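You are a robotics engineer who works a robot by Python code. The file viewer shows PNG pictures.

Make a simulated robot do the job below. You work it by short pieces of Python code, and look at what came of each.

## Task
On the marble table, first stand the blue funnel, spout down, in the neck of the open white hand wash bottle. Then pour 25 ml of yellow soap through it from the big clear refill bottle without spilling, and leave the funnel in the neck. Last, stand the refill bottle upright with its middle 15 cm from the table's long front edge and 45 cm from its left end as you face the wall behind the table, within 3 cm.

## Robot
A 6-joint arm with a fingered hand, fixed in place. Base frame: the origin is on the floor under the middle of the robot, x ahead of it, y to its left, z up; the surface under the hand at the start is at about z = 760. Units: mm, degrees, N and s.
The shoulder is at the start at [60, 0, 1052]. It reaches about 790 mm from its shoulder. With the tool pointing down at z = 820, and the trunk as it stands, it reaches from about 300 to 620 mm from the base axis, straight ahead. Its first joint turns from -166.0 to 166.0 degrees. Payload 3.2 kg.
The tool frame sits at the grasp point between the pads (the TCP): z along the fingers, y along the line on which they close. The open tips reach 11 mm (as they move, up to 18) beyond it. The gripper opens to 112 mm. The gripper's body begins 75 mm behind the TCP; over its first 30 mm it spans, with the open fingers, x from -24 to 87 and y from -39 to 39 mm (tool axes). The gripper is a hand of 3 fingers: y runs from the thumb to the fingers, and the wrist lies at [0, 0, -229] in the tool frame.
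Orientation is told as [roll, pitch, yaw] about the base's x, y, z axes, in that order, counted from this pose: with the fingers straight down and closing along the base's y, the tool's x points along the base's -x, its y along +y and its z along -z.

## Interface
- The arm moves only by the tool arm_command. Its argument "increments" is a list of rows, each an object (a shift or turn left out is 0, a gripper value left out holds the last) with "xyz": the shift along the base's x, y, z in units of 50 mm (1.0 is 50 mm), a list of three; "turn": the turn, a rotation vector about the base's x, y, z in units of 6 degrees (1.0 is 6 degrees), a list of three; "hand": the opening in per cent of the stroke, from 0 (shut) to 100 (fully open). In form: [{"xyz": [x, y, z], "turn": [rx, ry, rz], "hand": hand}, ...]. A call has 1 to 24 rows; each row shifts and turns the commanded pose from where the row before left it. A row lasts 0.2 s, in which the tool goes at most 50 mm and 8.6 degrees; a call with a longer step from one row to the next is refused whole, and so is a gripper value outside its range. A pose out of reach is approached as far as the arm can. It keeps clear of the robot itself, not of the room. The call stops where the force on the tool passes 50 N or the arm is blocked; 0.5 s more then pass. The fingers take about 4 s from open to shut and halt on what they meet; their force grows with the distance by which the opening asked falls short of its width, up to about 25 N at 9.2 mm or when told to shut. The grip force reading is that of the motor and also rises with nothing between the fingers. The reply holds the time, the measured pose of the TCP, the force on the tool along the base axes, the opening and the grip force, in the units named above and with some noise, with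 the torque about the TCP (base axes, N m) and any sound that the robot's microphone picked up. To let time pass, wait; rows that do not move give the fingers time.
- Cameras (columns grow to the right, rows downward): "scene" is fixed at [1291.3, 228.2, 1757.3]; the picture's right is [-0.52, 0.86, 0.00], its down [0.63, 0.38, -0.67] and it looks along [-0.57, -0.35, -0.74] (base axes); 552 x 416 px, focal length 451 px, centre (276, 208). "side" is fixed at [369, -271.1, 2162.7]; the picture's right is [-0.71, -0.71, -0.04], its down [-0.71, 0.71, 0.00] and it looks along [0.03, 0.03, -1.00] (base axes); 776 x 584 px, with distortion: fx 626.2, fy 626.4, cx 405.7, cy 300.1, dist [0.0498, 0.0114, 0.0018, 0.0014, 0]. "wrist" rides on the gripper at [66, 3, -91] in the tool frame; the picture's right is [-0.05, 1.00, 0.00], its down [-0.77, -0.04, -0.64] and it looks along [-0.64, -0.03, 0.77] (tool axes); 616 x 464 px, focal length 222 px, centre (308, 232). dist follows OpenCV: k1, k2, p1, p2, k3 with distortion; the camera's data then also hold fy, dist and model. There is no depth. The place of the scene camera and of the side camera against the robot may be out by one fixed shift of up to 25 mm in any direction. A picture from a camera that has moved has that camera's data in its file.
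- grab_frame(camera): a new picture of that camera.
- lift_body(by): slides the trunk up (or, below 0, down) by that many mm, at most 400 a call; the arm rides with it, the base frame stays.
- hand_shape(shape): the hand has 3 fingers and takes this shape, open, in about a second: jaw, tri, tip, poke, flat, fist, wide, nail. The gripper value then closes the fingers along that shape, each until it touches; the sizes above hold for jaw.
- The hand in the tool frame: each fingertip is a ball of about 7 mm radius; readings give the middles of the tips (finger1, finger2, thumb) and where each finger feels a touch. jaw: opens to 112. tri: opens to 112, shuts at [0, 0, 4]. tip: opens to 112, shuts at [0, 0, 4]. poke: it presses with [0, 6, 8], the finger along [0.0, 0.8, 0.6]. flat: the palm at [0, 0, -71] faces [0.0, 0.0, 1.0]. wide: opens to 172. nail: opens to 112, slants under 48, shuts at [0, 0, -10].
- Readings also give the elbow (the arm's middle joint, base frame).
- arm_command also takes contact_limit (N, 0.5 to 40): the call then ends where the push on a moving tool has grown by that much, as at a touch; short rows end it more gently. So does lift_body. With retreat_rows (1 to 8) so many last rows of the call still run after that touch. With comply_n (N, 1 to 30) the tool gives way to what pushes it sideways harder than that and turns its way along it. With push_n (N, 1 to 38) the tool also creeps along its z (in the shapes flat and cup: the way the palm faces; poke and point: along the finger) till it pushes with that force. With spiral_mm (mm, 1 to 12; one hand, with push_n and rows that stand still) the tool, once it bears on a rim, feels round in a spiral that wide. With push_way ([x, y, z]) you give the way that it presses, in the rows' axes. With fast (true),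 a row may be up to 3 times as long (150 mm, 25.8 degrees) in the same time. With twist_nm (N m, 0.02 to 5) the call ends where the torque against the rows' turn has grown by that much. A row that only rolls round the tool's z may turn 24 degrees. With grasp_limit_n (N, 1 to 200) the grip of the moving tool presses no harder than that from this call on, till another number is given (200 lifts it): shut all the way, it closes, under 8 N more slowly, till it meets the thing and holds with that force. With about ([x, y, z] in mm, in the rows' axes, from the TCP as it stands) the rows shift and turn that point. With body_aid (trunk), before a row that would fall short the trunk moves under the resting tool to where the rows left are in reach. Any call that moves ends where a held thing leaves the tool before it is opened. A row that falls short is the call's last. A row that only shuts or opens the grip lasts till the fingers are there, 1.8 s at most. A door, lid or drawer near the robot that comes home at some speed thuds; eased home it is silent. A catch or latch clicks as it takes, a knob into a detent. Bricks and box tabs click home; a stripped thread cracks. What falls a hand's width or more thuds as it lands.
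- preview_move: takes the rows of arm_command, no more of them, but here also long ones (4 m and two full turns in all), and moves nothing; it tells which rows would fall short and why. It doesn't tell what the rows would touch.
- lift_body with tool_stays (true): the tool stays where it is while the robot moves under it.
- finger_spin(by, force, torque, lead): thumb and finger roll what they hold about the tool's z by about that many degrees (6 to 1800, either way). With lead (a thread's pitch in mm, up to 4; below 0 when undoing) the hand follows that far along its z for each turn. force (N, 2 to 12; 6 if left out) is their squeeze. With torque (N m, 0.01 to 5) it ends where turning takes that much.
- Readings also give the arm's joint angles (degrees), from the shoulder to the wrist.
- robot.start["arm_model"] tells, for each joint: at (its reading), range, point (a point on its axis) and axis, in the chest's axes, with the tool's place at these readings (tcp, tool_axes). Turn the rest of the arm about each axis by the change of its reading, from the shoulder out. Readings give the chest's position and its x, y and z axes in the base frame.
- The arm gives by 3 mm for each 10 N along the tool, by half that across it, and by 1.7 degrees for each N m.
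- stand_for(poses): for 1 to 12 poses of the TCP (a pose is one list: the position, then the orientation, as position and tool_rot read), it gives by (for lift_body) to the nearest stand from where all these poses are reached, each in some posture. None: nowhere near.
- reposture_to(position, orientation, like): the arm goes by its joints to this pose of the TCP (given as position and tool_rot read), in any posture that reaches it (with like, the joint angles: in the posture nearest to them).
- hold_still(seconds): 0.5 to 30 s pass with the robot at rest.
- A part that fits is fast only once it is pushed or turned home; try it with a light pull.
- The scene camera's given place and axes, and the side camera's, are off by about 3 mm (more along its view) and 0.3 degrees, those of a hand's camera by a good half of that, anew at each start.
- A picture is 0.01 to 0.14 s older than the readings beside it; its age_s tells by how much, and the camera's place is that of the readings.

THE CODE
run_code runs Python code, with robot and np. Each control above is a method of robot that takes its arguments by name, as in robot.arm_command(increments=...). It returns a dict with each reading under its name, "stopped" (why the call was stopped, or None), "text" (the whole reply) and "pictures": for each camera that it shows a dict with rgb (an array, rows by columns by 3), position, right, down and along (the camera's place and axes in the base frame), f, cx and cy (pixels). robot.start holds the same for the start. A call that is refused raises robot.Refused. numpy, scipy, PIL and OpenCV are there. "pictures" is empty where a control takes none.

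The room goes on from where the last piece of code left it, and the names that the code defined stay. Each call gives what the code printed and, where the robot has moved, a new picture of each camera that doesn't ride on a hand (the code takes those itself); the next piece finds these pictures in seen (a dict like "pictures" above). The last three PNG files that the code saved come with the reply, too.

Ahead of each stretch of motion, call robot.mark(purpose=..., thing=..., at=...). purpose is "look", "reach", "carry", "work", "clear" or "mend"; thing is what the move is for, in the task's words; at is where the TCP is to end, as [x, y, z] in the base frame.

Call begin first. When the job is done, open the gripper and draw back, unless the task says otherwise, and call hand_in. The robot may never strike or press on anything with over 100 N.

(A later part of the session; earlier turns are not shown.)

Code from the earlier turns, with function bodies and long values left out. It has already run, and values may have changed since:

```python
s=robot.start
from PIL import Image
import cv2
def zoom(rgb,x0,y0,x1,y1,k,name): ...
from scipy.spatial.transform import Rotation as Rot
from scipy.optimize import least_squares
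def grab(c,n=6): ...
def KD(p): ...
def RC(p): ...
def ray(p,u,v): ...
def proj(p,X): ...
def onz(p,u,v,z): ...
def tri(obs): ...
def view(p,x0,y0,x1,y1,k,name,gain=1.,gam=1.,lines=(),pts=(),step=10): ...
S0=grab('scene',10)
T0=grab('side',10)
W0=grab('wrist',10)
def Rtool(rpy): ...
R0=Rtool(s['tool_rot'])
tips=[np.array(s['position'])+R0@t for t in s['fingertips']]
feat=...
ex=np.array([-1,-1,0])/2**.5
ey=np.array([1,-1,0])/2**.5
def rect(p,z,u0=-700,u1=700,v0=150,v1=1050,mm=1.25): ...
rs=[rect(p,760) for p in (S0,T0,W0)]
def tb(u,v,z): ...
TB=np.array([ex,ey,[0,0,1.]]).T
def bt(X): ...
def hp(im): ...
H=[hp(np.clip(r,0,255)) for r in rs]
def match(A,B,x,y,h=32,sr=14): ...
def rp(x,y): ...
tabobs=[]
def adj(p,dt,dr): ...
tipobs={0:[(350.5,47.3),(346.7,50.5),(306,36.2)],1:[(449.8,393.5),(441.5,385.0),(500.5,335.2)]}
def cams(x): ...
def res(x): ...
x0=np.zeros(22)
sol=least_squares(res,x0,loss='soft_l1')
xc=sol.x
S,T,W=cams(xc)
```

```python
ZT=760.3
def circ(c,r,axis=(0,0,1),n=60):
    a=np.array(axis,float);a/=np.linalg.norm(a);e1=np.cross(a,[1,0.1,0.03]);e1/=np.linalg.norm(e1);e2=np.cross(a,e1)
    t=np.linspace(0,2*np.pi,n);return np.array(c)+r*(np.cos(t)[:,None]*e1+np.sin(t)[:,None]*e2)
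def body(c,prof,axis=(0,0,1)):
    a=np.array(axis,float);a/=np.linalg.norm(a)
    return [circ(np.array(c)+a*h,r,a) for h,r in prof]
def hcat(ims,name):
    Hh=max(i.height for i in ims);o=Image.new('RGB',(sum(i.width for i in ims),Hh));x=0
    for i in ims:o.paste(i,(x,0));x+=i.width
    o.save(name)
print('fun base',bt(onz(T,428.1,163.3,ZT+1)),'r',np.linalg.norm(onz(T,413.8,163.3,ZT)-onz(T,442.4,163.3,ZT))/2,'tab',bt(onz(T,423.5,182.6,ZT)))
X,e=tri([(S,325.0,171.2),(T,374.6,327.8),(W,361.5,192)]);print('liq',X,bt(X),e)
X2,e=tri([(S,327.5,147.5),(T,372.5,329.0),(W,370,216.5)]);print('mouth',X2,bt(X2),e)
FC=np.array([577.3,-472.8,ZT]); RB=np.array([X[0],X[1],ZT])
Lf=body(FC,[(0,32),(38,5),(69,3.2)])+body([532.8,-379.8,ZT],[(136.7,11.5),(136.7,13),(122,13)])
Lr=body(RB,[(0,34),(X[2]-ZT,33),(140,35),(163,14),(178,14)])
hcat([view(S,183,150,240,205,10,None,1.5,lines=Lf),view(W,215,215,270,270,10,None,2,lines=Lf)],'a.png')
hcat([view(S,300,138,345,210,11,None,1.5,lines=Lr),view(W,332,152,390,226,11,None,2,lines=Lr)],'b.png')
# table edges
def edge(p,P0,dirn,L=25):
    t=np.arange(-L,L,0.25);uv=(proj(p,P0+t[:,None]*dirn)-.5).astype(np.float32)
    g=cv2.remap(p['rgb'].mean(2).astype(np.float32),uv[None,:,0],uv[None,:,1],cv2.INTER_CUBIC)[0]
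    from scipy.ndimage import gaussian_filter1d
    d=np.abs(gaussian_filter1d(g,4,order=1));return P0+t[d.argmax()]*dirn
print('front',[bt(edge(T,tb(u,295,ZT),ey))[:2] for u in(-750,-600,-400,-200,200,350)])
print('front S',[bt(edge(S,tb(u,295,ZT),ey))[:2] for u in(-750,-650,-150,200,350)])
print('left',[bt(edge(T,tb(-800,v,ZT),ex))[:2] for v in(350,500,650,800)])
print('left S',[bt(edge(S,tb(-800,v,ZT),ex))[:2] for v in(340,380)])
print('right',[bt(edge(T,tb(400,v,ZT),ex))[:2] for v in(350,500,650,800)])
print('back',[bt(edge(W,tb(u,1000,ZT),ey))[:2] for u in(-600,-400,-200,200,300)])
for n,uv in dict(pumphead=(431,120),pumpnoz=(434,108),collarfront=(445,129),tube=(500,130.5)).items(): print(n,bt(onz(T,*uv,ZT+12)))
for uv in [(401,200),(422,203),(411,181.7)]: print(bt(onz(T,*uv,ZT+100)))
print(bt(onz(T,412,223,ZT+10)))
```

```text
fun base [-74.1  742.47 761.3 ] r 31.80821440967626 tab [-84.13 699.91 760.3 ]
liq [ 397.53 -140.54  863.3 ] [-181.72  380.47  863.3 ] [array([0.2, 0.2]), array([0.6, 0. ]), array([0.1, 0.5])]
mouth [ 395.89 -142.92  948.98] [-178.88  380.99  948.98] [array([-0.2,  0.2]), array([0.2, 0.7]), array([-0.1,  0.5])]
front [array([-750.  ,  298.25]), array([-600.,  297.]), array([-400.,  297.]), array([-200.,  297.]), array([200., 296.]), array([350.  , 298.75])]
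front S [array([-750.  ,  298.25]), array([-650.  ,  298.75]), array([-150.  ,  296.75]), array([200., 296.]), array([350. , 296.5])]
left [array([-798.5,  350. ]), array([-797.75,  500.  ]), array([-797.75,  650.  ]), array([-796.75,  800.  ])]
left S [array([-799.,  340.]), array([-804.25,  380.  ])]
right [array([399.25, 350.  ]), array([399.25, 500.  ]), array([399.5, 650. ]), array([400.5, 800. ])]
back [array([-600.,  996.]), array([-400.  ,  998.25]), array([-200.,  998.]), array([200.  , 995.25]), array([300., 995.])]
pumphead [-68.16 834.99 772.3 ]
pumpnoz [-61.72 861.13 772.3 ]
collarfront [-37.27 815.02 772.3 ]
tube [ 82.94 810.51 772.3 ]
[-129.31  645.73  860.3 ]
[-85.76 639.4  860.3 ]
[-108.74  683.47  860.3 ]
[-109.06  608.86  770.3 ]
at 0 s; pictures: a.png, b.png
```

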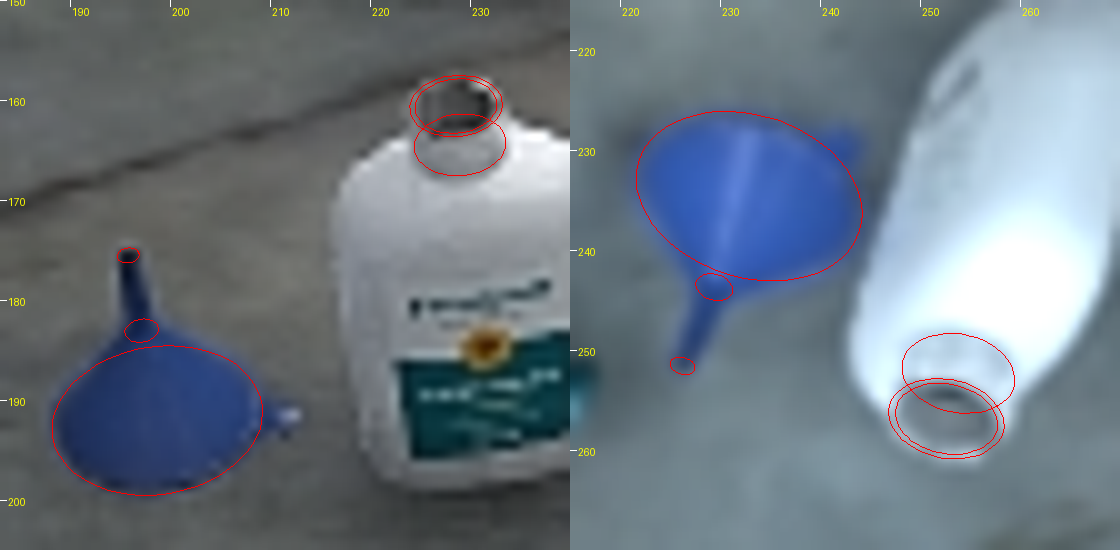

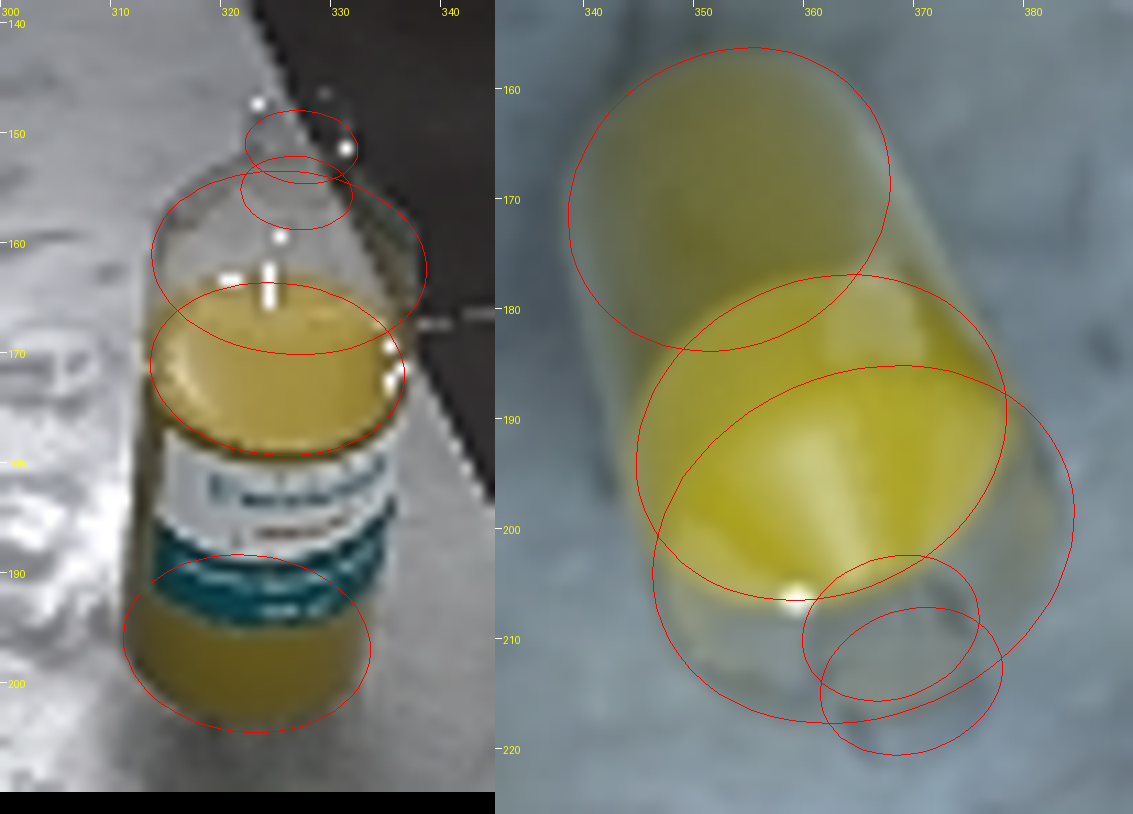

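```python
am=s['arm_model'];Q0=np.array(am['at']);RNG=np.array(am['range']);PT=np.array(am['point']);AX=np.array(am['axis']);CH0=np.array(s['chest position'])
JI=[0,1,3,4,5,6]
def fk(q,dz=0,full=False):
    M=np.eye(3);t=np.zeros(3);pts=[]
    for i in range(7):
        pts.append(M@PT[i]+t)
        if i==2: continue
        Ri=Rot.from_rotvec(AX[i]/np.linalg.norm(AX[i])*np.radians(q[i]-Q0[i])).as_matrix()
        t=t+M@(PT[i]-Ri@PT[i]);M=M@Ri
    off=CH0+[0,0,dz]
    p=M@np.array(am['tcp'])+t+off;R=M@np.array(am['tool_axes']).T
    return (p,R,np.array(pts)+off) if full else (p,R)
def ik(p,R,q,dz=0):
    def f(x):
        qq=np.zeros(7);qq[JI]=x;a,B=fk(qq,dz)
        return np.r_[a-p,Rot.from_matrix(B@R.T).as_rotvec()*300]
    so=least_squares(f,np.array(q,float)[JI],method='lm');qq=np.zeros(7);qq[JI]=so.x
    return qq,np.linalg.norm(so.fun)
def Rh(theta,alpha,roll=0):
    th,al=np.radians([theta,alpha]);h=TB@np.array([-np.sin(th),np.cos(th),0])
    z=h*np.cos(al)-np.array([0,0,1])*np.sin(al);x=h*np.sin(al)+np.array([0,0,1])*np.cos(al)
    return np.array([x,np.cross(z,x),z]).T@Rot.from_euler('z',roll,degrees=True).as_matrix()
def rpy(R): return Rot.from_matrix(R@np.diag([-1.,1,-1])).as_euler('xyz',degrees=True)
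def wrap(q): return (q+180)%360-180
def allik(p,R,dz):
    out=[]
    rng=np.random.default_rng(0)
    for k in range(14):
        q=np.array([50,50,0,70,rng.uniform(-170,170),rng.choice([-70,70]),rng.uniform(-170,170)])
        q,e=ik(p,R,q,dz);q=wrap(q)
        if e<1 and q[3]>0 and abs(q[0])<120 and not any(np.abs(q-o).max()<1 for o in out): out.append(q)
    return sorted(out,key=lambda q:q[5])
for dz in (0,-60,-120):
    print('dz',dz)
    for th in (35,40,45): print(' pick',th,allik(tb(-74,742.4,803),Rh(th,14),dz))
    for th in (40,60): print(' put',th,allik(tb(-108,645,908),Rh(th,-14,180),dz))
    for th in (60,75,90): print(' bottle',th,allik(tb(-181.5,380.5,872),Rh(th,0),dz))
    for th in (60,75):
        d=np.array([np.cos(np.radians(th)),np.sin(np.radians(th))])
        print(' pour',th,allik(tb(*(np.array([-108,645])-70*d),930),Rh(th,0,70),dz))
        print(' end',th,allik(tb(-349,447,872),Rh(th,0),dz))
print(bt(Rh(60,0,70)[:,0]))
print('platform', tri([(S,371,133),(T,438,420)]), [bt(onz(T,*uv,885)) for uv in [(438,419),(337,521),(535,520)]])
```

```text
dz 0
 pick 35 [array([ 55.44, 102.56,   0.  ,  16.45, -66.57, -51.91, 166.34]), array([ 55.44, 104.92,   0.  ,  11.41, -69.41, -51.45, 169.98]), array([ 55.45, 104.73,   0.  ,  11.82,  83.69,  51.47, -37.42]), array([ 55.45, 102.75,   0.  ,  16.03,  85.83,  51.86, -40.69])]
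 pick 40 []
 pick 45 []
 put 40 [array([  55.07,   79.22,    0.  ,   75.59,  -14.67, -105.8 ,  -37.46]), array([ 55.08,  79.23,   0.  ,  75.58,  98.37, 105.78,  75.59])]
 put 60 [array([  59.42,   92.05,    0.  ,   41.52,  -34.8 , -107.72,  -11.33]), array([ 59.43,  92.07,   0.  ,  41.48,  76.39, 107.7 ,  99.89])]
 bottle 60 [array([  59.72,   68.59,    0.  ,  131.32,  -36.39, -116.96,  109.94]), array([  59.74,   68.59,    0.  ,  131.3 ,   65.2 ,  116.94, -148.45])]
 bottle 75 [array([  61.32,   67.34,    0.  ,  119.19,  -56.13, -109.28,  118.63]), array([  61.33,   67.35,    0.  ,  119.18,   53.51,  109.26, -131.71])]
 bottle 90 [array([  59.82,   68.77,    0.  ,  105.21,  -68.34, -111.68,  132.2 ]), array([  59.83,   68.78,    0.  ,  105.19,   38.86,  111.67, -120.57])]
 pour 60 [array([  57.81,   65.7 ,    0.  ,   85.84,  -44.7 ,  -98.39, -142.54]), array([ 57.82,  65.71,   0.  ,  85.82,  75.12,  98.38, -22.7 ])]
 end 60 [array([  24.4 ,   67.54,    0.  ,  114.82,   -2.81, -112.1 ,  125.1 ]), array([  24.41,   67.54,    0.  ,  114.81,  103.96,  112.08, -128.11])]
 pour 75 [array([  61.07,   74.17,    0.  ,   63.62,  -54.99, -110.52, -122.01]), array([ 61.08,  74.18,   0.  ,  63.59,  53.41, 110.5 , -13.58])]
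 end 75 [array([  30.99,   69.06,    0.  ,  103.6 ,  -28.3 , -104.55,  129.3 ]), array([  31.01,   69.07,    0.  ,  103.59,   85.92,  104.53, -116.46])]
dz -60
 pick 35 [array([ 55.44,  84.12,   0.  ,  43.09, -58.04, -54.23, 155.83]), array([ 55.45,  84.13,   0.  ,  43.06,  93.2 ,  54.21, -52.86])]
 pick 40 [array([  56.81,  103.79,    0.  ,    0.36,  -80.89,  -58.6 , -171.23]), array([ 56.81,  91.05,   0.  ,  27.51, -68.8 , -58.45, 169.91]), array([ 56.82,  91.09,   0.  ,  27.42,  79.89,  58.44, -41.29])]
 pick 45 []
 put 40 [array([  55.07,   68.67,    0.  ,   83.77,  -15.8 , -103.63,  -36.72]), array([ 55.08,  68.68,   0.  ,  83.76,  99.29, 103.62,  78.38])]
 put 60 [array([  59.42,   79.76,    0.  ,   54.8 ,  -34.54, -108.21,  -12.02]), array([ 59.43,  79.78,   0.  ,  54.77,  76.16, 108.19,  98.71])]
 bottle 60 [array([  59.72,   55.24,    0.  ,  139.05,  -37.11, -114.87,  114.24]), array([  59.74,   55.25,    0.  ,  139.04,   66.76,  114.84, -141.87])]
 bottle 75 [array([  61.32,   55.14,    0.  ,  126.18,  -56.05, -109.45,  123.93]), array([  61.33,   55.15,    0.  ,  126.16,   53.41,  109.44, -126.58])]
 bottle 90 [array([  59.82,   57.6 ,    0.  ,  111.85,  -67.32, -113.34,  137.46]), array([  59.83,   57.61,    0.  ,  111.83,   38.16,  113.33, -117.04])]
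 pour 60 [array([  57.81,   56.28,    0.  ,   90.07,  -46.24,  -96.62, -138.23]), array([ 57.82,  56.29,   0.  ,  90.05,  75.11,  96.61, -16.85])]
 end 60 [array([  24.4 ,   55.7 ,    0.  ,  121.64,   -5.55, -106.62,  125.54]), array([  24.41,   55.71,    0.  ,  121.64,  106.69,  106.61, -122.2 ])]
 pour 75 [array([  61.07,   65.08,    0.  ,   68.76,  -54.9 , -110.59, -118.03]), array([ 61.08,  65.1 ,   0.  ,  68.73,  53.42, 110.58,  -9.68])]
 end 75 [array([  30.99,   57.98,    0.  ,  110.22,  -29.97, -101.63,  131.87]), array([  31.01,   57.99,    0.  ,  110.21,   86.96,  101.61, -111.18])]
dz -120
 pick 35 [array([ 55.44,  73.94,   0.  ,  51.43, -59.91, -53.6 , 158.08]), array([ 55.45,  73.96,   0.  ,  51.4 ,  91.71,  53.59, -50.24])]
 pick 40 [array([ 56.81,  78.7 ,   0.  ,  40.79, -67.98, -58.57, 168.73]), array([ 56.82,  78.72,   0.  ,  40.74,  80.65,  58.56, -42.56])]
 pick 45 [array([  57.97,   91.08,    0.  ,   13.93,  -79.08,  -65.58, -171.  ]), array([ 57.98,  91.08,   0.  ,  13.92,  65.19,  65.56, -26.7 ])]
 put 40 [array([ 55.07,  59.01,   0.  ,  88.83, -18.02, -99.5 , -35.15]), array([ 55.08,  59.02,   0.  ,  88.82, 100.82,  99.48,  83.72])]
 put 60 [array([  59.42,   70.09,    0.  ,   61.7 ,  -35.27, -106.84,  -10.1 ]), array([ 59.43,  70.1 ,   0.  ,  61.68,  76.77, 106.82, 101.97])]
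 bottle 60 [array([  59.72,   40.62,    0.  ,  144.08,  -38.59, -111.26,  121.63]), array([  59.74,   40.63,    0.  ,  144.07,   69.04,  111.24, -130.72])]
 bottle 75 [array([  61.32,   42.63,    0.  ,  130.55,  -55.91, -109.72,  132.2 ]), array([  61.33,   42.64,    0.  ,  130.54,   53.29,  109.7 , -118.58])]
 bottle 90 [array([  59.82,   46.66,    0.  ,  115.89,  -65.57, -115.85,  145.48]), array([  59.83,   46.67,    0.  ,  115.87,   37.24,  115.84, -111.69])]
 pour 60 [array([  57.81,   47.82,    0.  ,   91.54,  -48.4 ,  -94.42, -132.27]), array([57.82, 47.83,  0.  , 91.52, 74.82, 94.41, -9.02])]
 end 60 [array([ 24.4 ,  43.76,   0.  , 125.87,  -9.71, -98.53, 126.76]), array([  24.41,   43.77,    0.  ,  125.87,  109.98,   98.53, -113.54])]
 pour 75 [array([  61.07,   57.37,    0.  ,   70.5 ,  -54.76, -110.69, -112.  ]), array([ 61.08,  57.38,   0.  ,  70.47,  53.45, 110.68,  -3.75])]
 end 75 [array([ 30.99,  47.19,   0.  , 114.24, -32.64, -97.34, 135.99]), array([  31.01,   47.2 ,    0.  ,  114.23,   88.09,   97.33, -103.26])]
[0.47 0.81 0.34]
platform (array([171.34, -98.24, 866.66]), [array([-0.5,  0.1]), array([-0.3,  0.7])]) [array([-51.35, 197.71, 885.  ]), array([-255.92,  -10.45,  885.  ]), array([142.58,  -0.15, 885.  ])]
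at 0 s; pictures: none, as the robot has not moved
```

```python
last=dict(s); LOG=[]
cmdP=np.array(s['position'],float);cmdR=Rtool(s['tool_rot'])
def meas(r=None):
    r=r or last; return np.array(r['position'],float),Rtool(r['tool_rot'])
def dzn(): return last['chest position'][2]-CH0[2]
def show(r):
    p,R=meas(r)
    print('t',r['time_s'],'stop',r['stopped'],'uvz',bt(p),'err',bt(p-cmdP),'rerr',np.degrees(Rot.from_matrix(cmdR.T@R).as_rotvec()),'F',r['wrist_force'],'T',r['wrist_torque'],'open',r['opening'],'grip',r['grip_force'],'q',r['joint angles'])
def mkrows(poses,hands=None):
    P,R=cmdP.copy(),cmdR.copy();rows=[]
    for i,(p,Rn) in enumerate(poses):
        row={'xyz':((p-P)/50).tolist(),'turn':(np.degrees(Rot.from_matrix(Rn@R.T).as_rotvec())/6).tolist()}
        if hands is not None and hands[i] is not None: row['hand']=float(hands[i])
        rows.append(row);P,R=p,Rn
    return rows
def run(poses,hands=None,quiet=False,**kw):
    global cmdP,cmdR,last
    r=robot.arm_command(increments=mkrows(poses,hands),**kw);last=r;LOG.append({k:v for k,v in r.items() if k!='pictures'})
    cmdP,cmdR=poses[-1][0].copy(),Rot.from_matrix(poses[-1][1]).as_matrix()
    if not quiet or r['stopped']: show(r)
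    if r['stopped']: print(r['text']); cmdP,cmdR=meas(r)
    return r
def resample(fn,vmax=40,wmax=7.5,nmin=2,ease=True):
    ts=np.linspace(0,1,300);Ps=[fn(t) for t in ts]
    c=np.r_[0,np.cumsum([max(np.linalg.norm(b[0]-a[0])/vmax,np.degrees(Rot.from_matrix(b[1]@a[1].T).magnitude())/wmax,1e-9) for a,b in zip(Ps,Ps[1:])])]
    n=nmin
    while True:
        wv=np.ones(n)
        if ease and n>2: wv[0]=wv[-1]=.5
        if wv.sum()>=c[-1]:break
        n+=1
    return [fn(np.interp(x,c,ts)) for x in np.cumsum(wv)/wv.sum()*c[-1]]
def slerp(A,B,t): return Rot.from_rotvec(Rot.from_matrix(B@A.T).as_rotvec()*t).as_matrix()@A
def line(p,R=None,**kw):
    P0,Ra=cmdP.copy(),cmdR.copy();R=Ra if R is None else R
    return resample(lambda t:(P0+(p-P0)*t,slerp(Ra,R,t)),**kw)
def check(poses,dz=None,q=None,every=1):
    q=np.array(last['joint angles']) if q is None else q; dz=dzn() if dz is None else dz
    for i,(p,R) in enumerate(poses):
        q,e=ik(p,R,q,dz)
        if i%every==0 or i==len(poses)-1: print(i,bt(p).round(),'z',bt(R[:,2]),'x',bt(R[:,0]),q[JI].round(),round(e,1))
    return q
for th in(36,38,40):
  for al in(10,14,18): print(th,al,ik(tb(-74,742.4,804),Rh(th,al),[55,80,0,45,-60,-55,160],-100))
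# white bottle outline clearance from hand axis
tt=np.linspace(0,2*np.pi,200);WB=np.c_[-108+21.8*np.sign(np.cos(tt))*np.abs(np.cos(tt))**(2/2.8),645.3+40*np.sign(np.sin(tt))*np.abs(np.sin(tt))**(2/2.8)]
for th in (34,38,42):
    t_=np.radians(th);rel=WB-[-74,742.4];lat=rel@[-np.cos(t_),-np.sin(t_)];al=rel@[np.sin(t_),-np.cos(t_)];print(th,lat.min(),al[lat.argmin()])
RG=Rh(38,14);PG=tb(-74,742.4,804);PRE=PG+tb(75,-45,50)
qa=np.array(s['joint angles']);qb,e=ik(PRE,RG,[55,80,0,45,-60,-55,160],-100);print(qb,e)
_=check(resample(lambda t:fk(qa+(qb-qa)*t,-100),wmax=8.3),dz=-100,every=2)
view(T,390,140,460,230,8,'a.png',1.3,lines=[np.array([tb(*w,z) for w in WB]) for z in (770,855)])
```

```text
36 10 (array([ 55.99,  79.63,   0.  ,  47.07, -54.35, -58.47, 155.53]), np.float64(3.103694321400903e-13))
36 14 (array([ 55.73,  77.71,   0.  ,  47.58, -60.65, -54.78, 158.93]), np.float64(1.7977444516731788e-13))
36 18 (array([ 55.38,  76.22,   0.  ,  47.2 , -67.91, -51.42, 163.74]), np.float64(1.6618096852828397e-13))
38 10 (array([ 56.56,  81.56,   0.  ,  42.65, -57.85, -59.93, 159.87]), np.float64(4.0967149766810214e-13))
38 14 (array([ 56.29,  79.6 ,   0.  ,  43.3 , -64.08, -56.62, 163.26]), np.float64(2.46308106879826e-13))
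38 18 (array([ 55.93,  78.11,   0.  ,  42.96, -71.18, -53.65, 168.03]), np.float64(3.732030906386379e-13))
40 10 (array([ 57.09,  83.98,   0.  ,  37.21, -61.43, -61.54, 164.75]), np.float64(2.347809550673396e-13))
40 14 (array([ 56.81,  81.94,   0.  ,  38.08, -67.52, -58.64, 168.07]), np.float64(2.3612174362131283e-13))
40 18 (array([ 56.45,  80.45,   0.  ,  37.79, -74.44, -56.1 , 172.78]), np.float64(4.938368686387415e-13))
34 50.81703770782953 43.45138647956071
38 53.6489060363059 38.297322911017204
42 56.133273907338946 33.007732984744635
[ 65.54  66.1    0.    61.42 -63.82 -66.52 162.19] 2.881054089086511e-13
0 [  -8.  351. 1056.] z [-0.04  0.   -1.  ] x [ 0.67 -0.74 -0.03] [  53.    3.   86. -141. -111.   76.] 0.0
2 [ -36.  389. 1036.] z [-0.22  0.02 -0.98] x [ 0.47 -0.87 -0.13] [  54.   10.   83. -133. -107.   85.] 0.0
4 [ -58.  425. 1020.] z [-0.38  0.05 -0.92] x [ 0.24 -0.96 -0.15] [  56.   16.   81. -126. -102.   93.] 0.0
6 [ -76.  461. 1006.] z [-0.51  0.1  -0.85] x [-0.01 -0.99 -0.11] [  57.   22.   79. -118.  -98.  101.] 0.0
8 [-87. 496. 993.] z [-0.62  0.16 -0.77] x [-0.23 -0.97 -0.01] [  58.   27.   76. -111.  -94.  109.] 0.0
10 [-92. 531. 981.] z [-0.7   0.23 -0.68] x [-0.42 -0.89  0.14] [  59.   33.   74. -104.  -90.  117.] 0.0
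12 [-91. 564. 968.] z [-0.75  0.31 -0.59] x [-0.56 -0.77  0.31] [ 60.  39.  72. -98. -86. 125.] 0.0
14 [-84. 596. 953.] z [-0.77  0.39 -0.5 ] x [-0.63 -0.6   0.49] [ 61.  44.  70. -91. -82. 132.] 0.0
16 [-71. 626. 935.] z [-0.77  0.48 -0.42] x [-0.62 -0.41  0.67] [ 62.  49.  68. -85. -78. 139.] 0.0
18 [-54. 652. 914.] z [-0.74  0.58 -0.35] x [-0.54 -0.21  0.81] [ 63.  55.  66. -78. -75. 146.] 0.0
20 [-32. 675. 890.] z [-0.69  0.66 -0.29] x [-0.4  -0.01  0.92] [ 64.  60.  64. -72. -71. 153.] 0.0
22 [ -6. 694. 862.] z [-0.62  0.75 -0.25] x [-0.2   0.15  0.97] [ 65.  65.  62. -65. -67. 160.] 0.0
23 [  1. 697. 854.] z [-0.6   0.76 -0.24] x [-0.15  0.19  0.97] [ 66.  66.  61. -64. -67. 162.] 0.0
at 0 s; pictures: a.png
```

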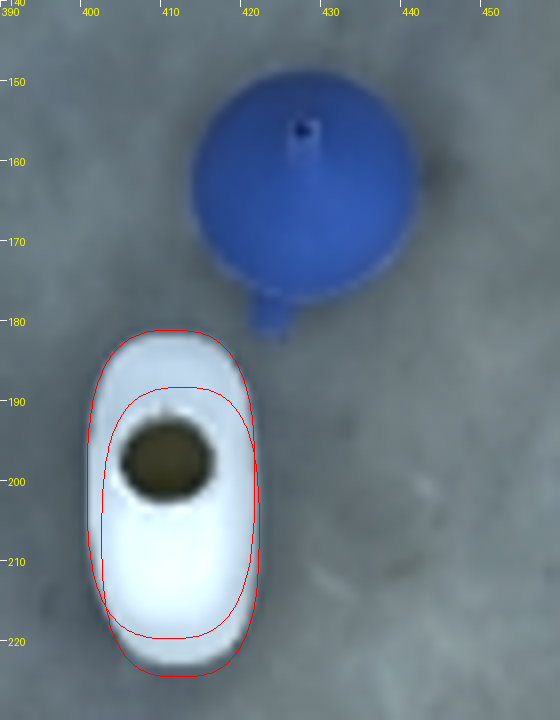

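```python
robot.mark(purpose='reach',thing='blue funnel',at=PG.round().tolist())
last=robot.hand_shape(shape='tip');print(last['fingertips'])
last=robot.lift_body(by=-100);cmdP,cmdR=meas();print(last['text'])
PRE=PG+tb(60,-55,45)
qa=np.array(last['joint angles']);qb,e=ik(PRE,RG,qb,dzn());Pa=cmdP.copy()
def f(t):
    return Pa+(PRE-Pa)*t+tb(25,0,20)*np.sin(np.pi*t), (fk(qa+(qb-qa)*t)[1] if t<1 else RG)
ps=resample(f,wmax=8.3);print(len(ps))
pv=robot.preview_move(increments=mkrows(ps));print(pv['text'])
```

```text
[[10.1, 62.0, 4.5], [-8.6, 61.4, 4.8], [0.1, -63.3, 4.0]]
time_s: 2.7
position: [242.0, -241.3, 1062.4]
tool_rot: [0.0, 0.0, 0.0]
wrist_force: [-0.6, -0.5, 1.1]
wrist_torque: [0.02, 0.01, 0.04]
opening: 111.8
grip_force: 0.0
shape: tip
fingertips: [[10.1, 62.0, 4.5], [-8.6, 61.4, 4.8], [0.1, -63.3, 4.0]]
joint angles: [53.0, 1.5, 0.0, 86.2, -143.1, -112.7, 73.9]
elbow: [86.2, -34.0, 1244.1]
trunk travel left (down, up): [-435.0, 155.0]
chest position: [-1.0, 0.3, 951.8]
chest axes: [[1.0, 0.0, 0.0001], [0.0, 1.0, 0.0], [-0.0001, 0.0, 1.0]]
24
every row is in reach
fingertips at the last pose, as now bent (base frame): [[495.0, -538.0, 857.0], [491.0, -538.0, 838.0], [507.0, -414.0, 848.0]]
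at 3 s; pictures: scene, side
```

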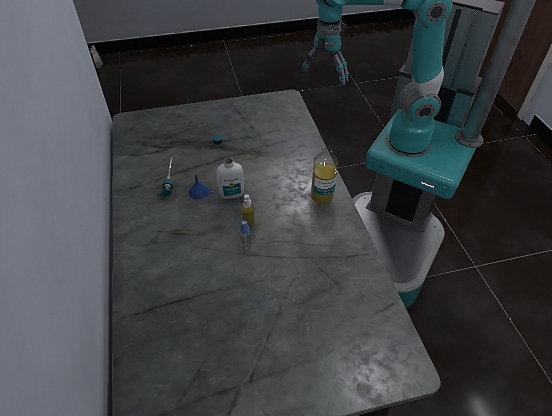

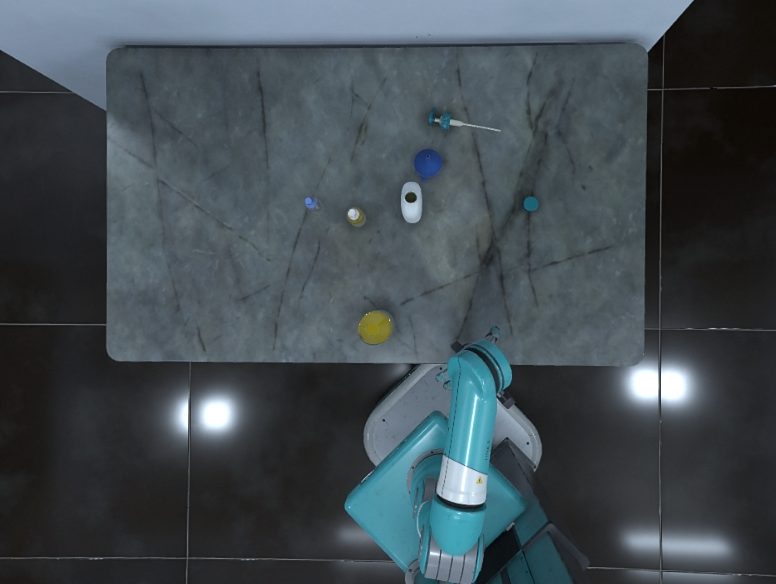

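```python
Rs0=Rtool(s['tool_rot']);wdt=Rs0.T@xc[15:18];wdr=Rs0.T@xc[18:21]
def gS(n=6): return adj(grab('scene',n),xc[0:3]+xc[3:6],xc[6:9])
def gT(n=6): return adj(grab('side',n),xc[0:3]+xc[9:12],xc[12:15])
def fixW(p,r=None):
    P,R=meas(r);q=adj(p,R@wdt,R@wdr);q['P']=P;q['R']=R;q['raw']={k:v for k,v in p.items() if k!='rgb'};return q
def gW(n=6): return fixW(grab('wrist',n))
S1,T1,W1=gS(),gT(),gW()
P,R=meas()
view(S1,295,0,365,90,11,'a.png',2.0,pts=[P+R@[0,0,z] for z in (0,-75,-116,-160,-229)])
view(T1,425,315,525,415,9,'b.png',1.5,pts=[P+R@[0,0,z] for z in (0,-75,-116,-160,-229)])
view(W1,200,140,420,330,5,'c.png',2.0)
```

```text
at 3 s; pictures: a.png, b.png, c.png
```

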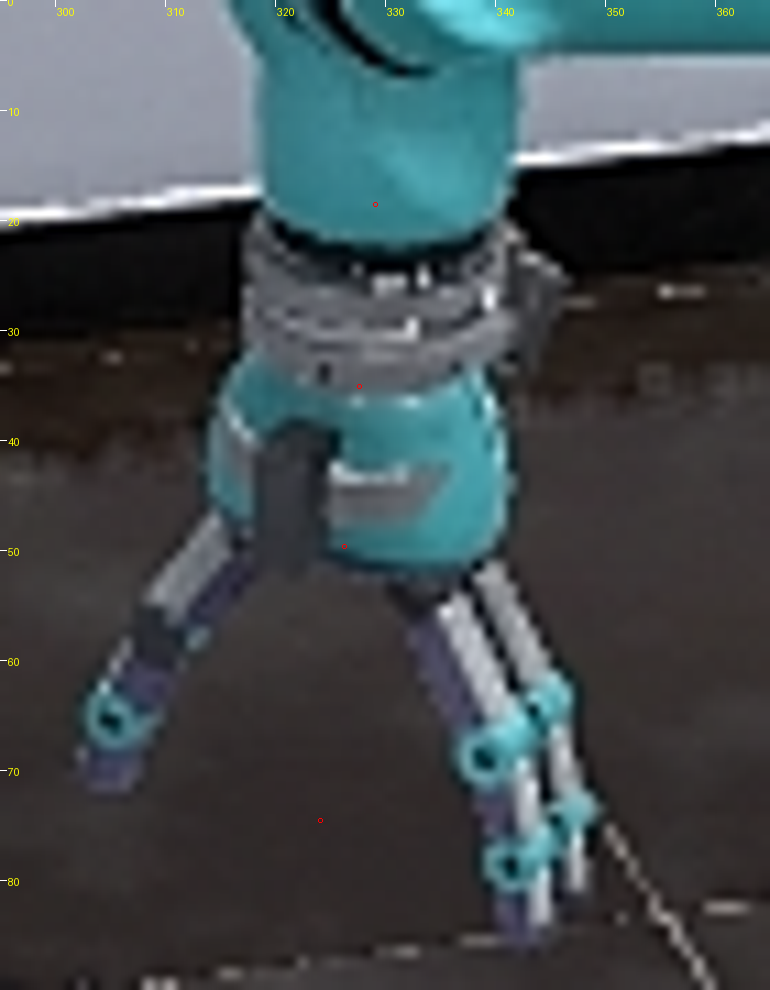

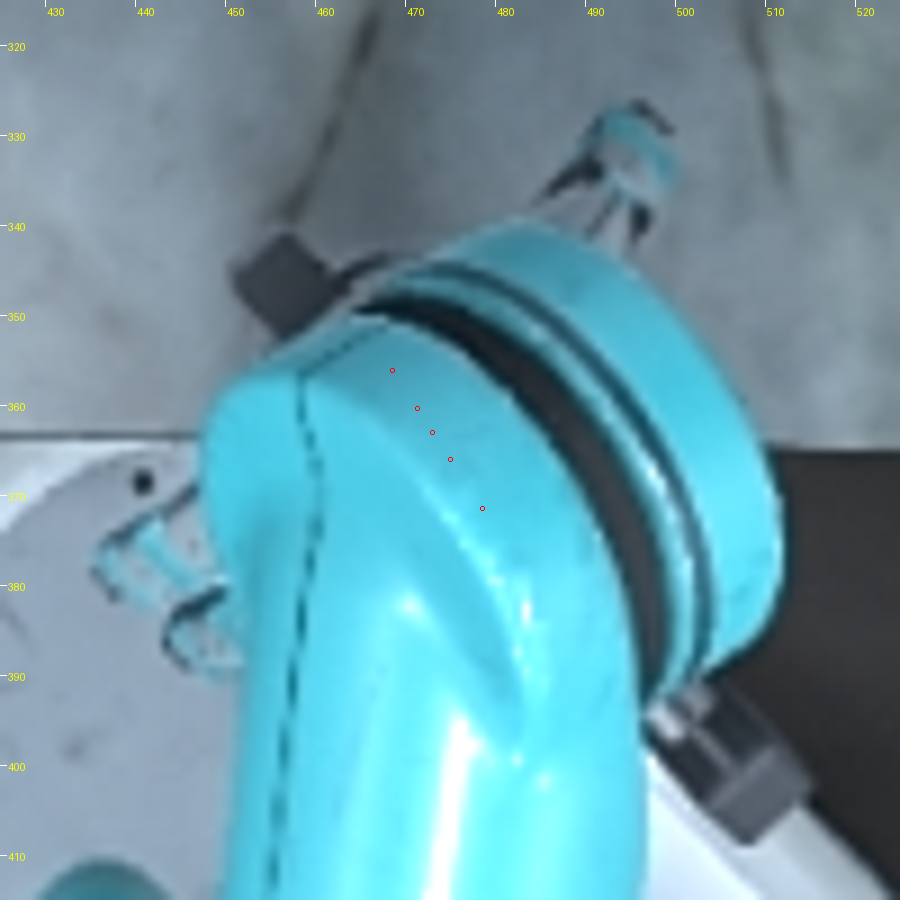

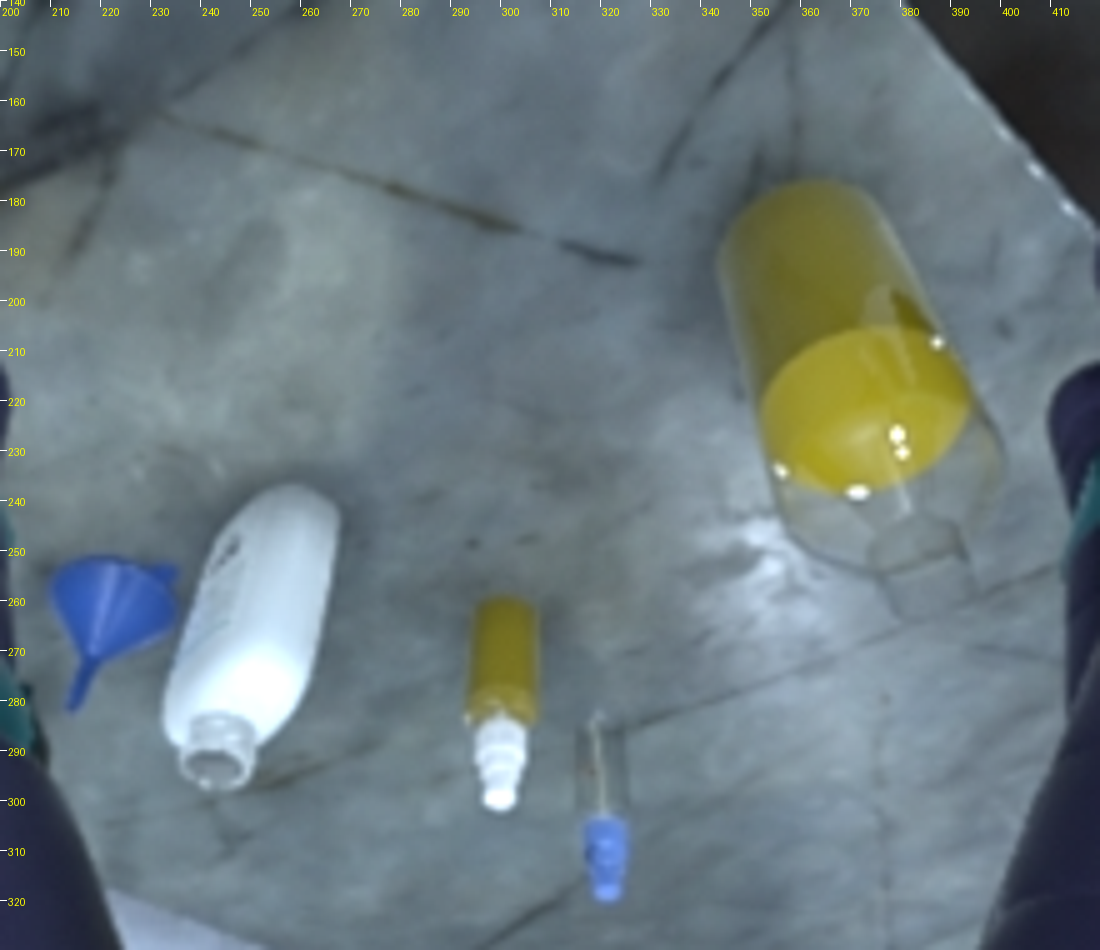

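```python
X,e=tri([(S1,322,40.5),(T1,456.5,346.5)]);print('plug',R.T@(X-P),e)
RG=Rh(40,10);PRE=PG+tb(52,-48,28)
qb,e=ik(PRE,RG,qb,dzn());print(qb)
ps=resample(f,wmax=8.5);print(len(ps))
if len(ps)>24: ps=resample(f,wmax=8.5,ease=False);print(len(ps))
pv=robot.preview_move(increments=mkrows(ps));print(pv['text'])
if 'every row is in reach' in pv['text']:
    r=run(ps,hands=[30]*len(ps));print(r['fingertips'])
    S2,T2,W2=gS(),gT(),gW()
    view(W2,0,0,616,464,2,'a.png',1.7,lines=Lf,step=50)
    view(T2,390,120,530,280,6,'b.png',1.3)
    view(S2,170,100,290,215,8,'c.png',1.5)
```

```text
plug [ -35.99    0.92 -117.11] [array([-0.3,  0. ]), array([-0.2,  0.5])]
[ 64.    69.99   0.    62.01 -56.33 -71.09 156.73]
24
every row is in reach
fingertips at the last pose, as now bent (base frame): [[508.0, -537.0, 840.0], [504.0, -537.0, 820.0], [516.0, -412.0, 830.0]]
t 7.9 stop None uvz [-21.5  694.66 829.9 ] err [ 0.5   0.26 -2.1 ] rerr [0.1  0.   0.02] F [0.2, 0.2, 0.8] T [-0.02, -0.03, 0.0] open 35.4 grip 0.1 q [64.1, 70.2, 0.0, 61.8, -56.4, -71.3, 156.9]
[[9.8, 23.5, 4.3], [-9.5, 23.7, 4.1], [-0.6, -25.0, 2.3]]
at 8 s; pictures: scene, side, a.png, b.png, c.png
```

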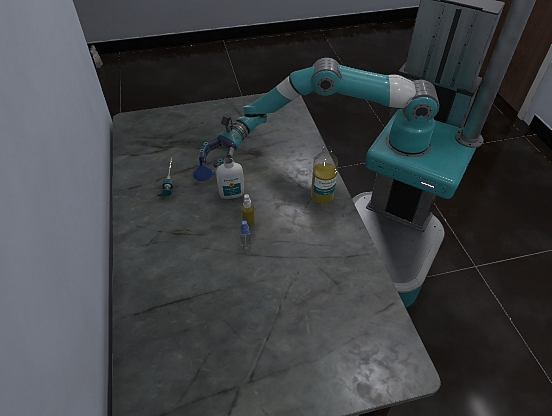

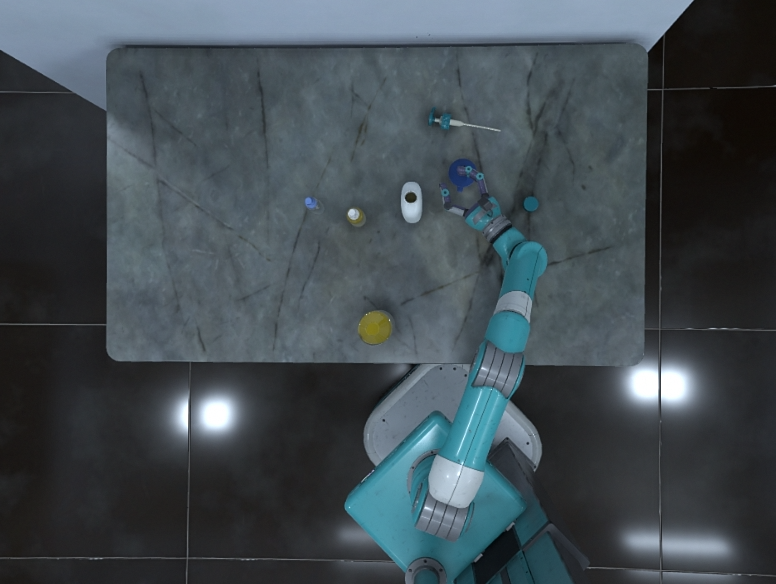

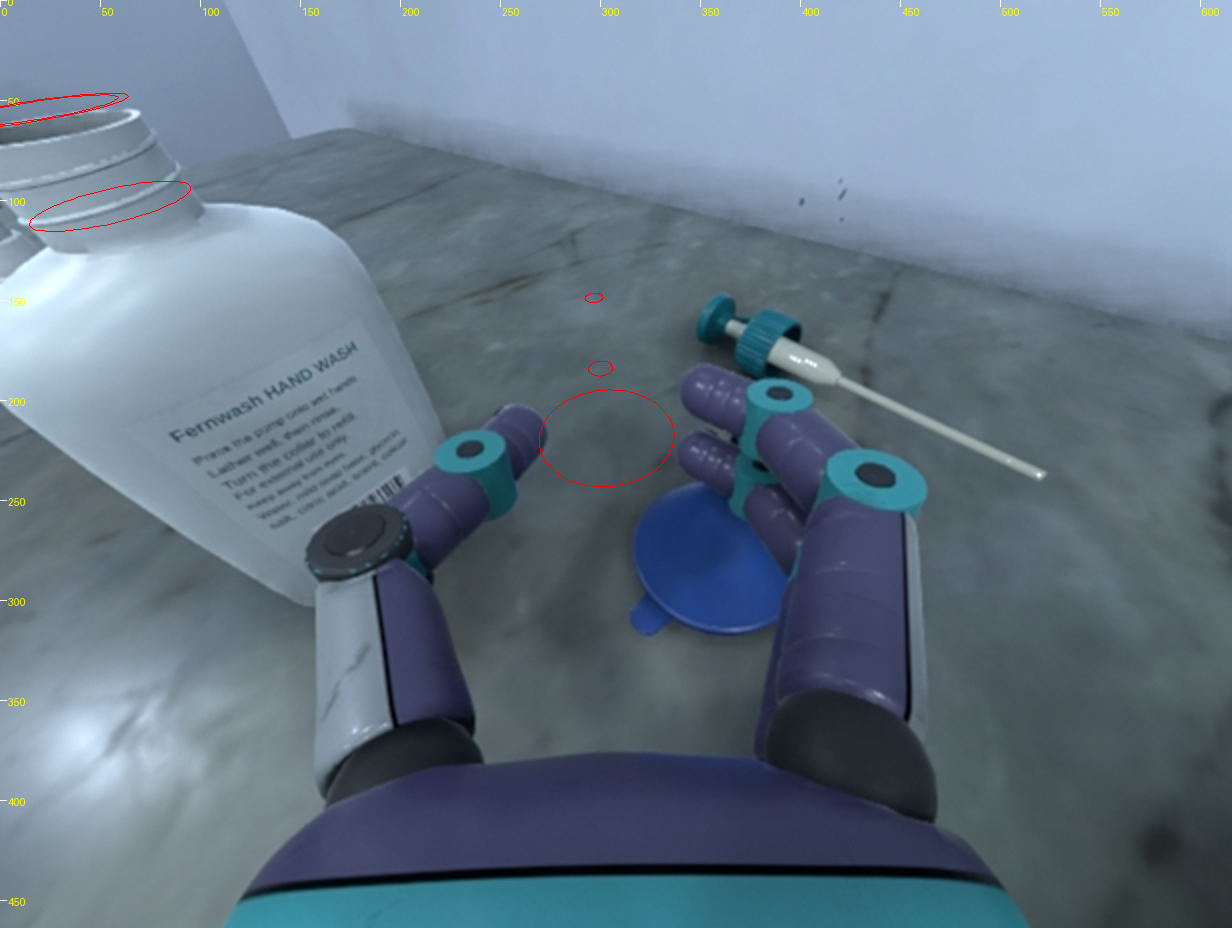

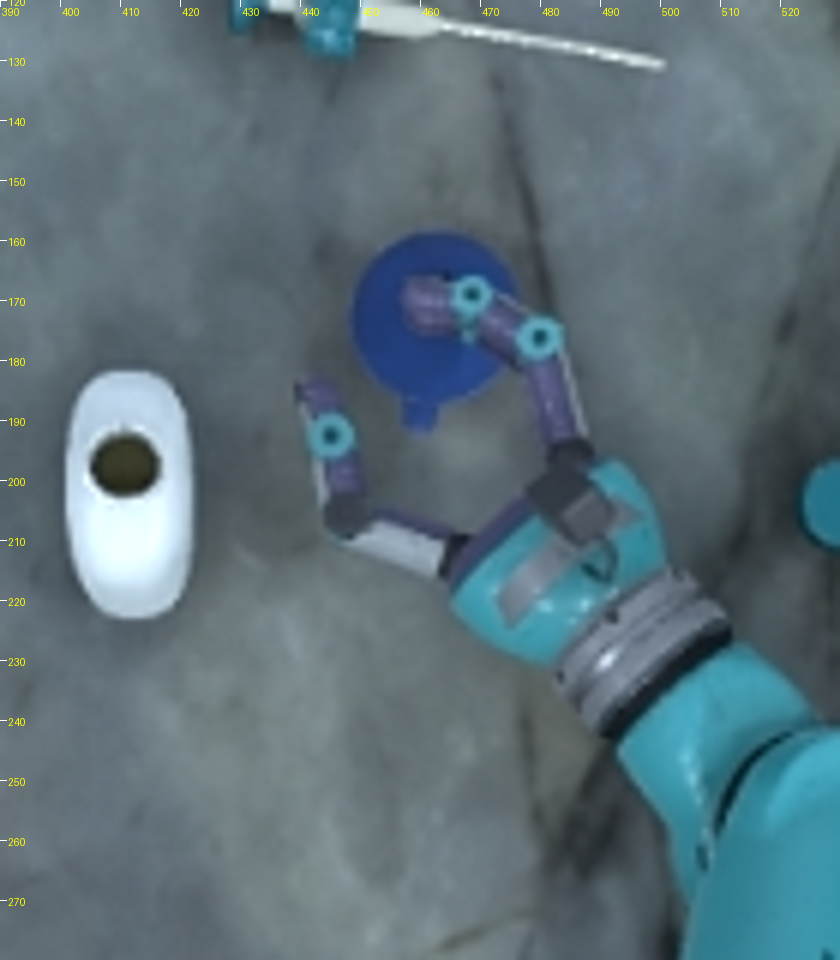

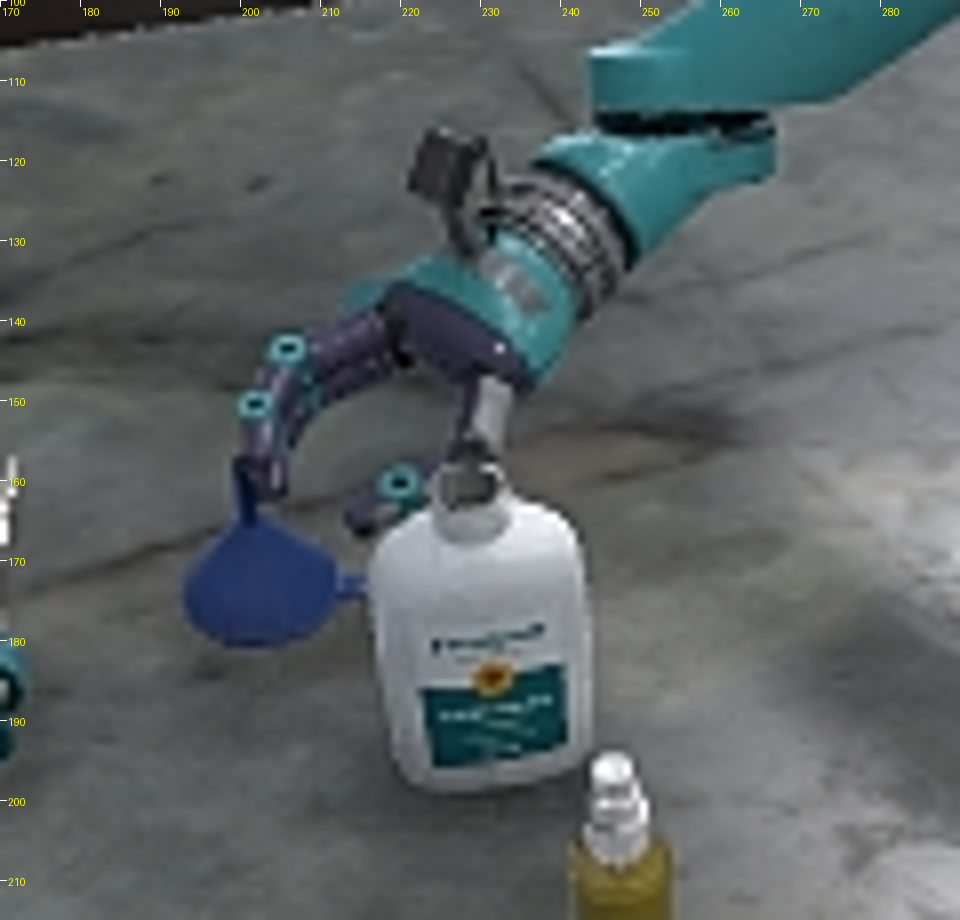

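```python
print(last['text'])
print(np.array([bt(p) for p,_ in ps[-8:]]))
S3,T3,W3=gS(),gT(),gW()
print('change since last pictures',np.abs(W3['rgb']-W2['rgb']).max())
def blue(p):
    a=p['rgb'];return (a[...,2]-a[...,0]*0.5-a[...,1]*0.5)/(a.sum(2)/3+10)
print('base',bt(onz(T3,462.9,172.8,ZT+1)))
Fn=onz(T3,462.9,172.8,ZT+1);Fn[2]=ZT
P,R=meas();print('spout top in tool',R.T@(Fn+[0,0,69]-P))
print('tips',[bt(P+R@t) for t in last['fingertips']])
Lf=body(Fn,[(0,32),(38,5),(69,3.2)])
view(W3,290,170,450,330,6,'a.png',2,lines=Lf)
hcat([view(S3,185,140,230,190,12,None,1.8,lines=Lf),view(T3,440,150,490,200,12,None,1.8,lines=Lf)],'b.png')
Image.fromarray(np.clip(np.abs(T3['rgb']-T1['rgb'])*4,0,255).astype(np.uint8)).save('c.png')
```

```text
time_s: 7.9
position: [506.4, -476.0, 829.9]
tool_rot: [-0.2, 80.0, 174.9]
wrist_force: [0.2, 0.2, 0.8]
wrist_torque: [-0.02, -0.03, 0.0]
opening: 35.4
grip_force: 0.1
shape: tip
fingertips: [[9.8, 23.5, 4.3], [-9.5, 23.7, 4.1], [-0.6, -25.0, 2.3]]
joint angles: [64.1, 70.2, 0.0, 61.8, -56.4, -71.3, 156.9]
elbow: [186.6, -258.7, 1017.8]
joints allow a turn about the tool's z of: [10.0, -330.0]
trunk travel left (down, up): [-435.0, 155.0]
chest position: [-1.1, 0.3, 951.8]
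chest axes: [[1.0, 0.0, 0.0001], [0.0, 1.0, 0.0], [-0.0001, 0.0, 1.0]]
[[  1.8  602.78 906.43]
 [ -1.39 617.07 895.24]
 [ -4.82 631.28 883.9 ]
 [ -8.44 645.41 872.46]
 [-12.22 659.48 860.94]
 [-16.09 673.48 849.37]
 [-20.03 687.44 837.79]
 [-22.   694.4  832.  ]]
change since last pictures 2.5
base [  3.16 720.96 761.3 ]
spout top in tool [ 0.17 35.8   4.27]
tips [array([ -7.34, 714.34, 838.79]), array([ -4.91, 711.75, 819.82]), array([-42.01, 680.21, 828.92])]
at 8 s; pictures: a.png, b.png, c.png
```

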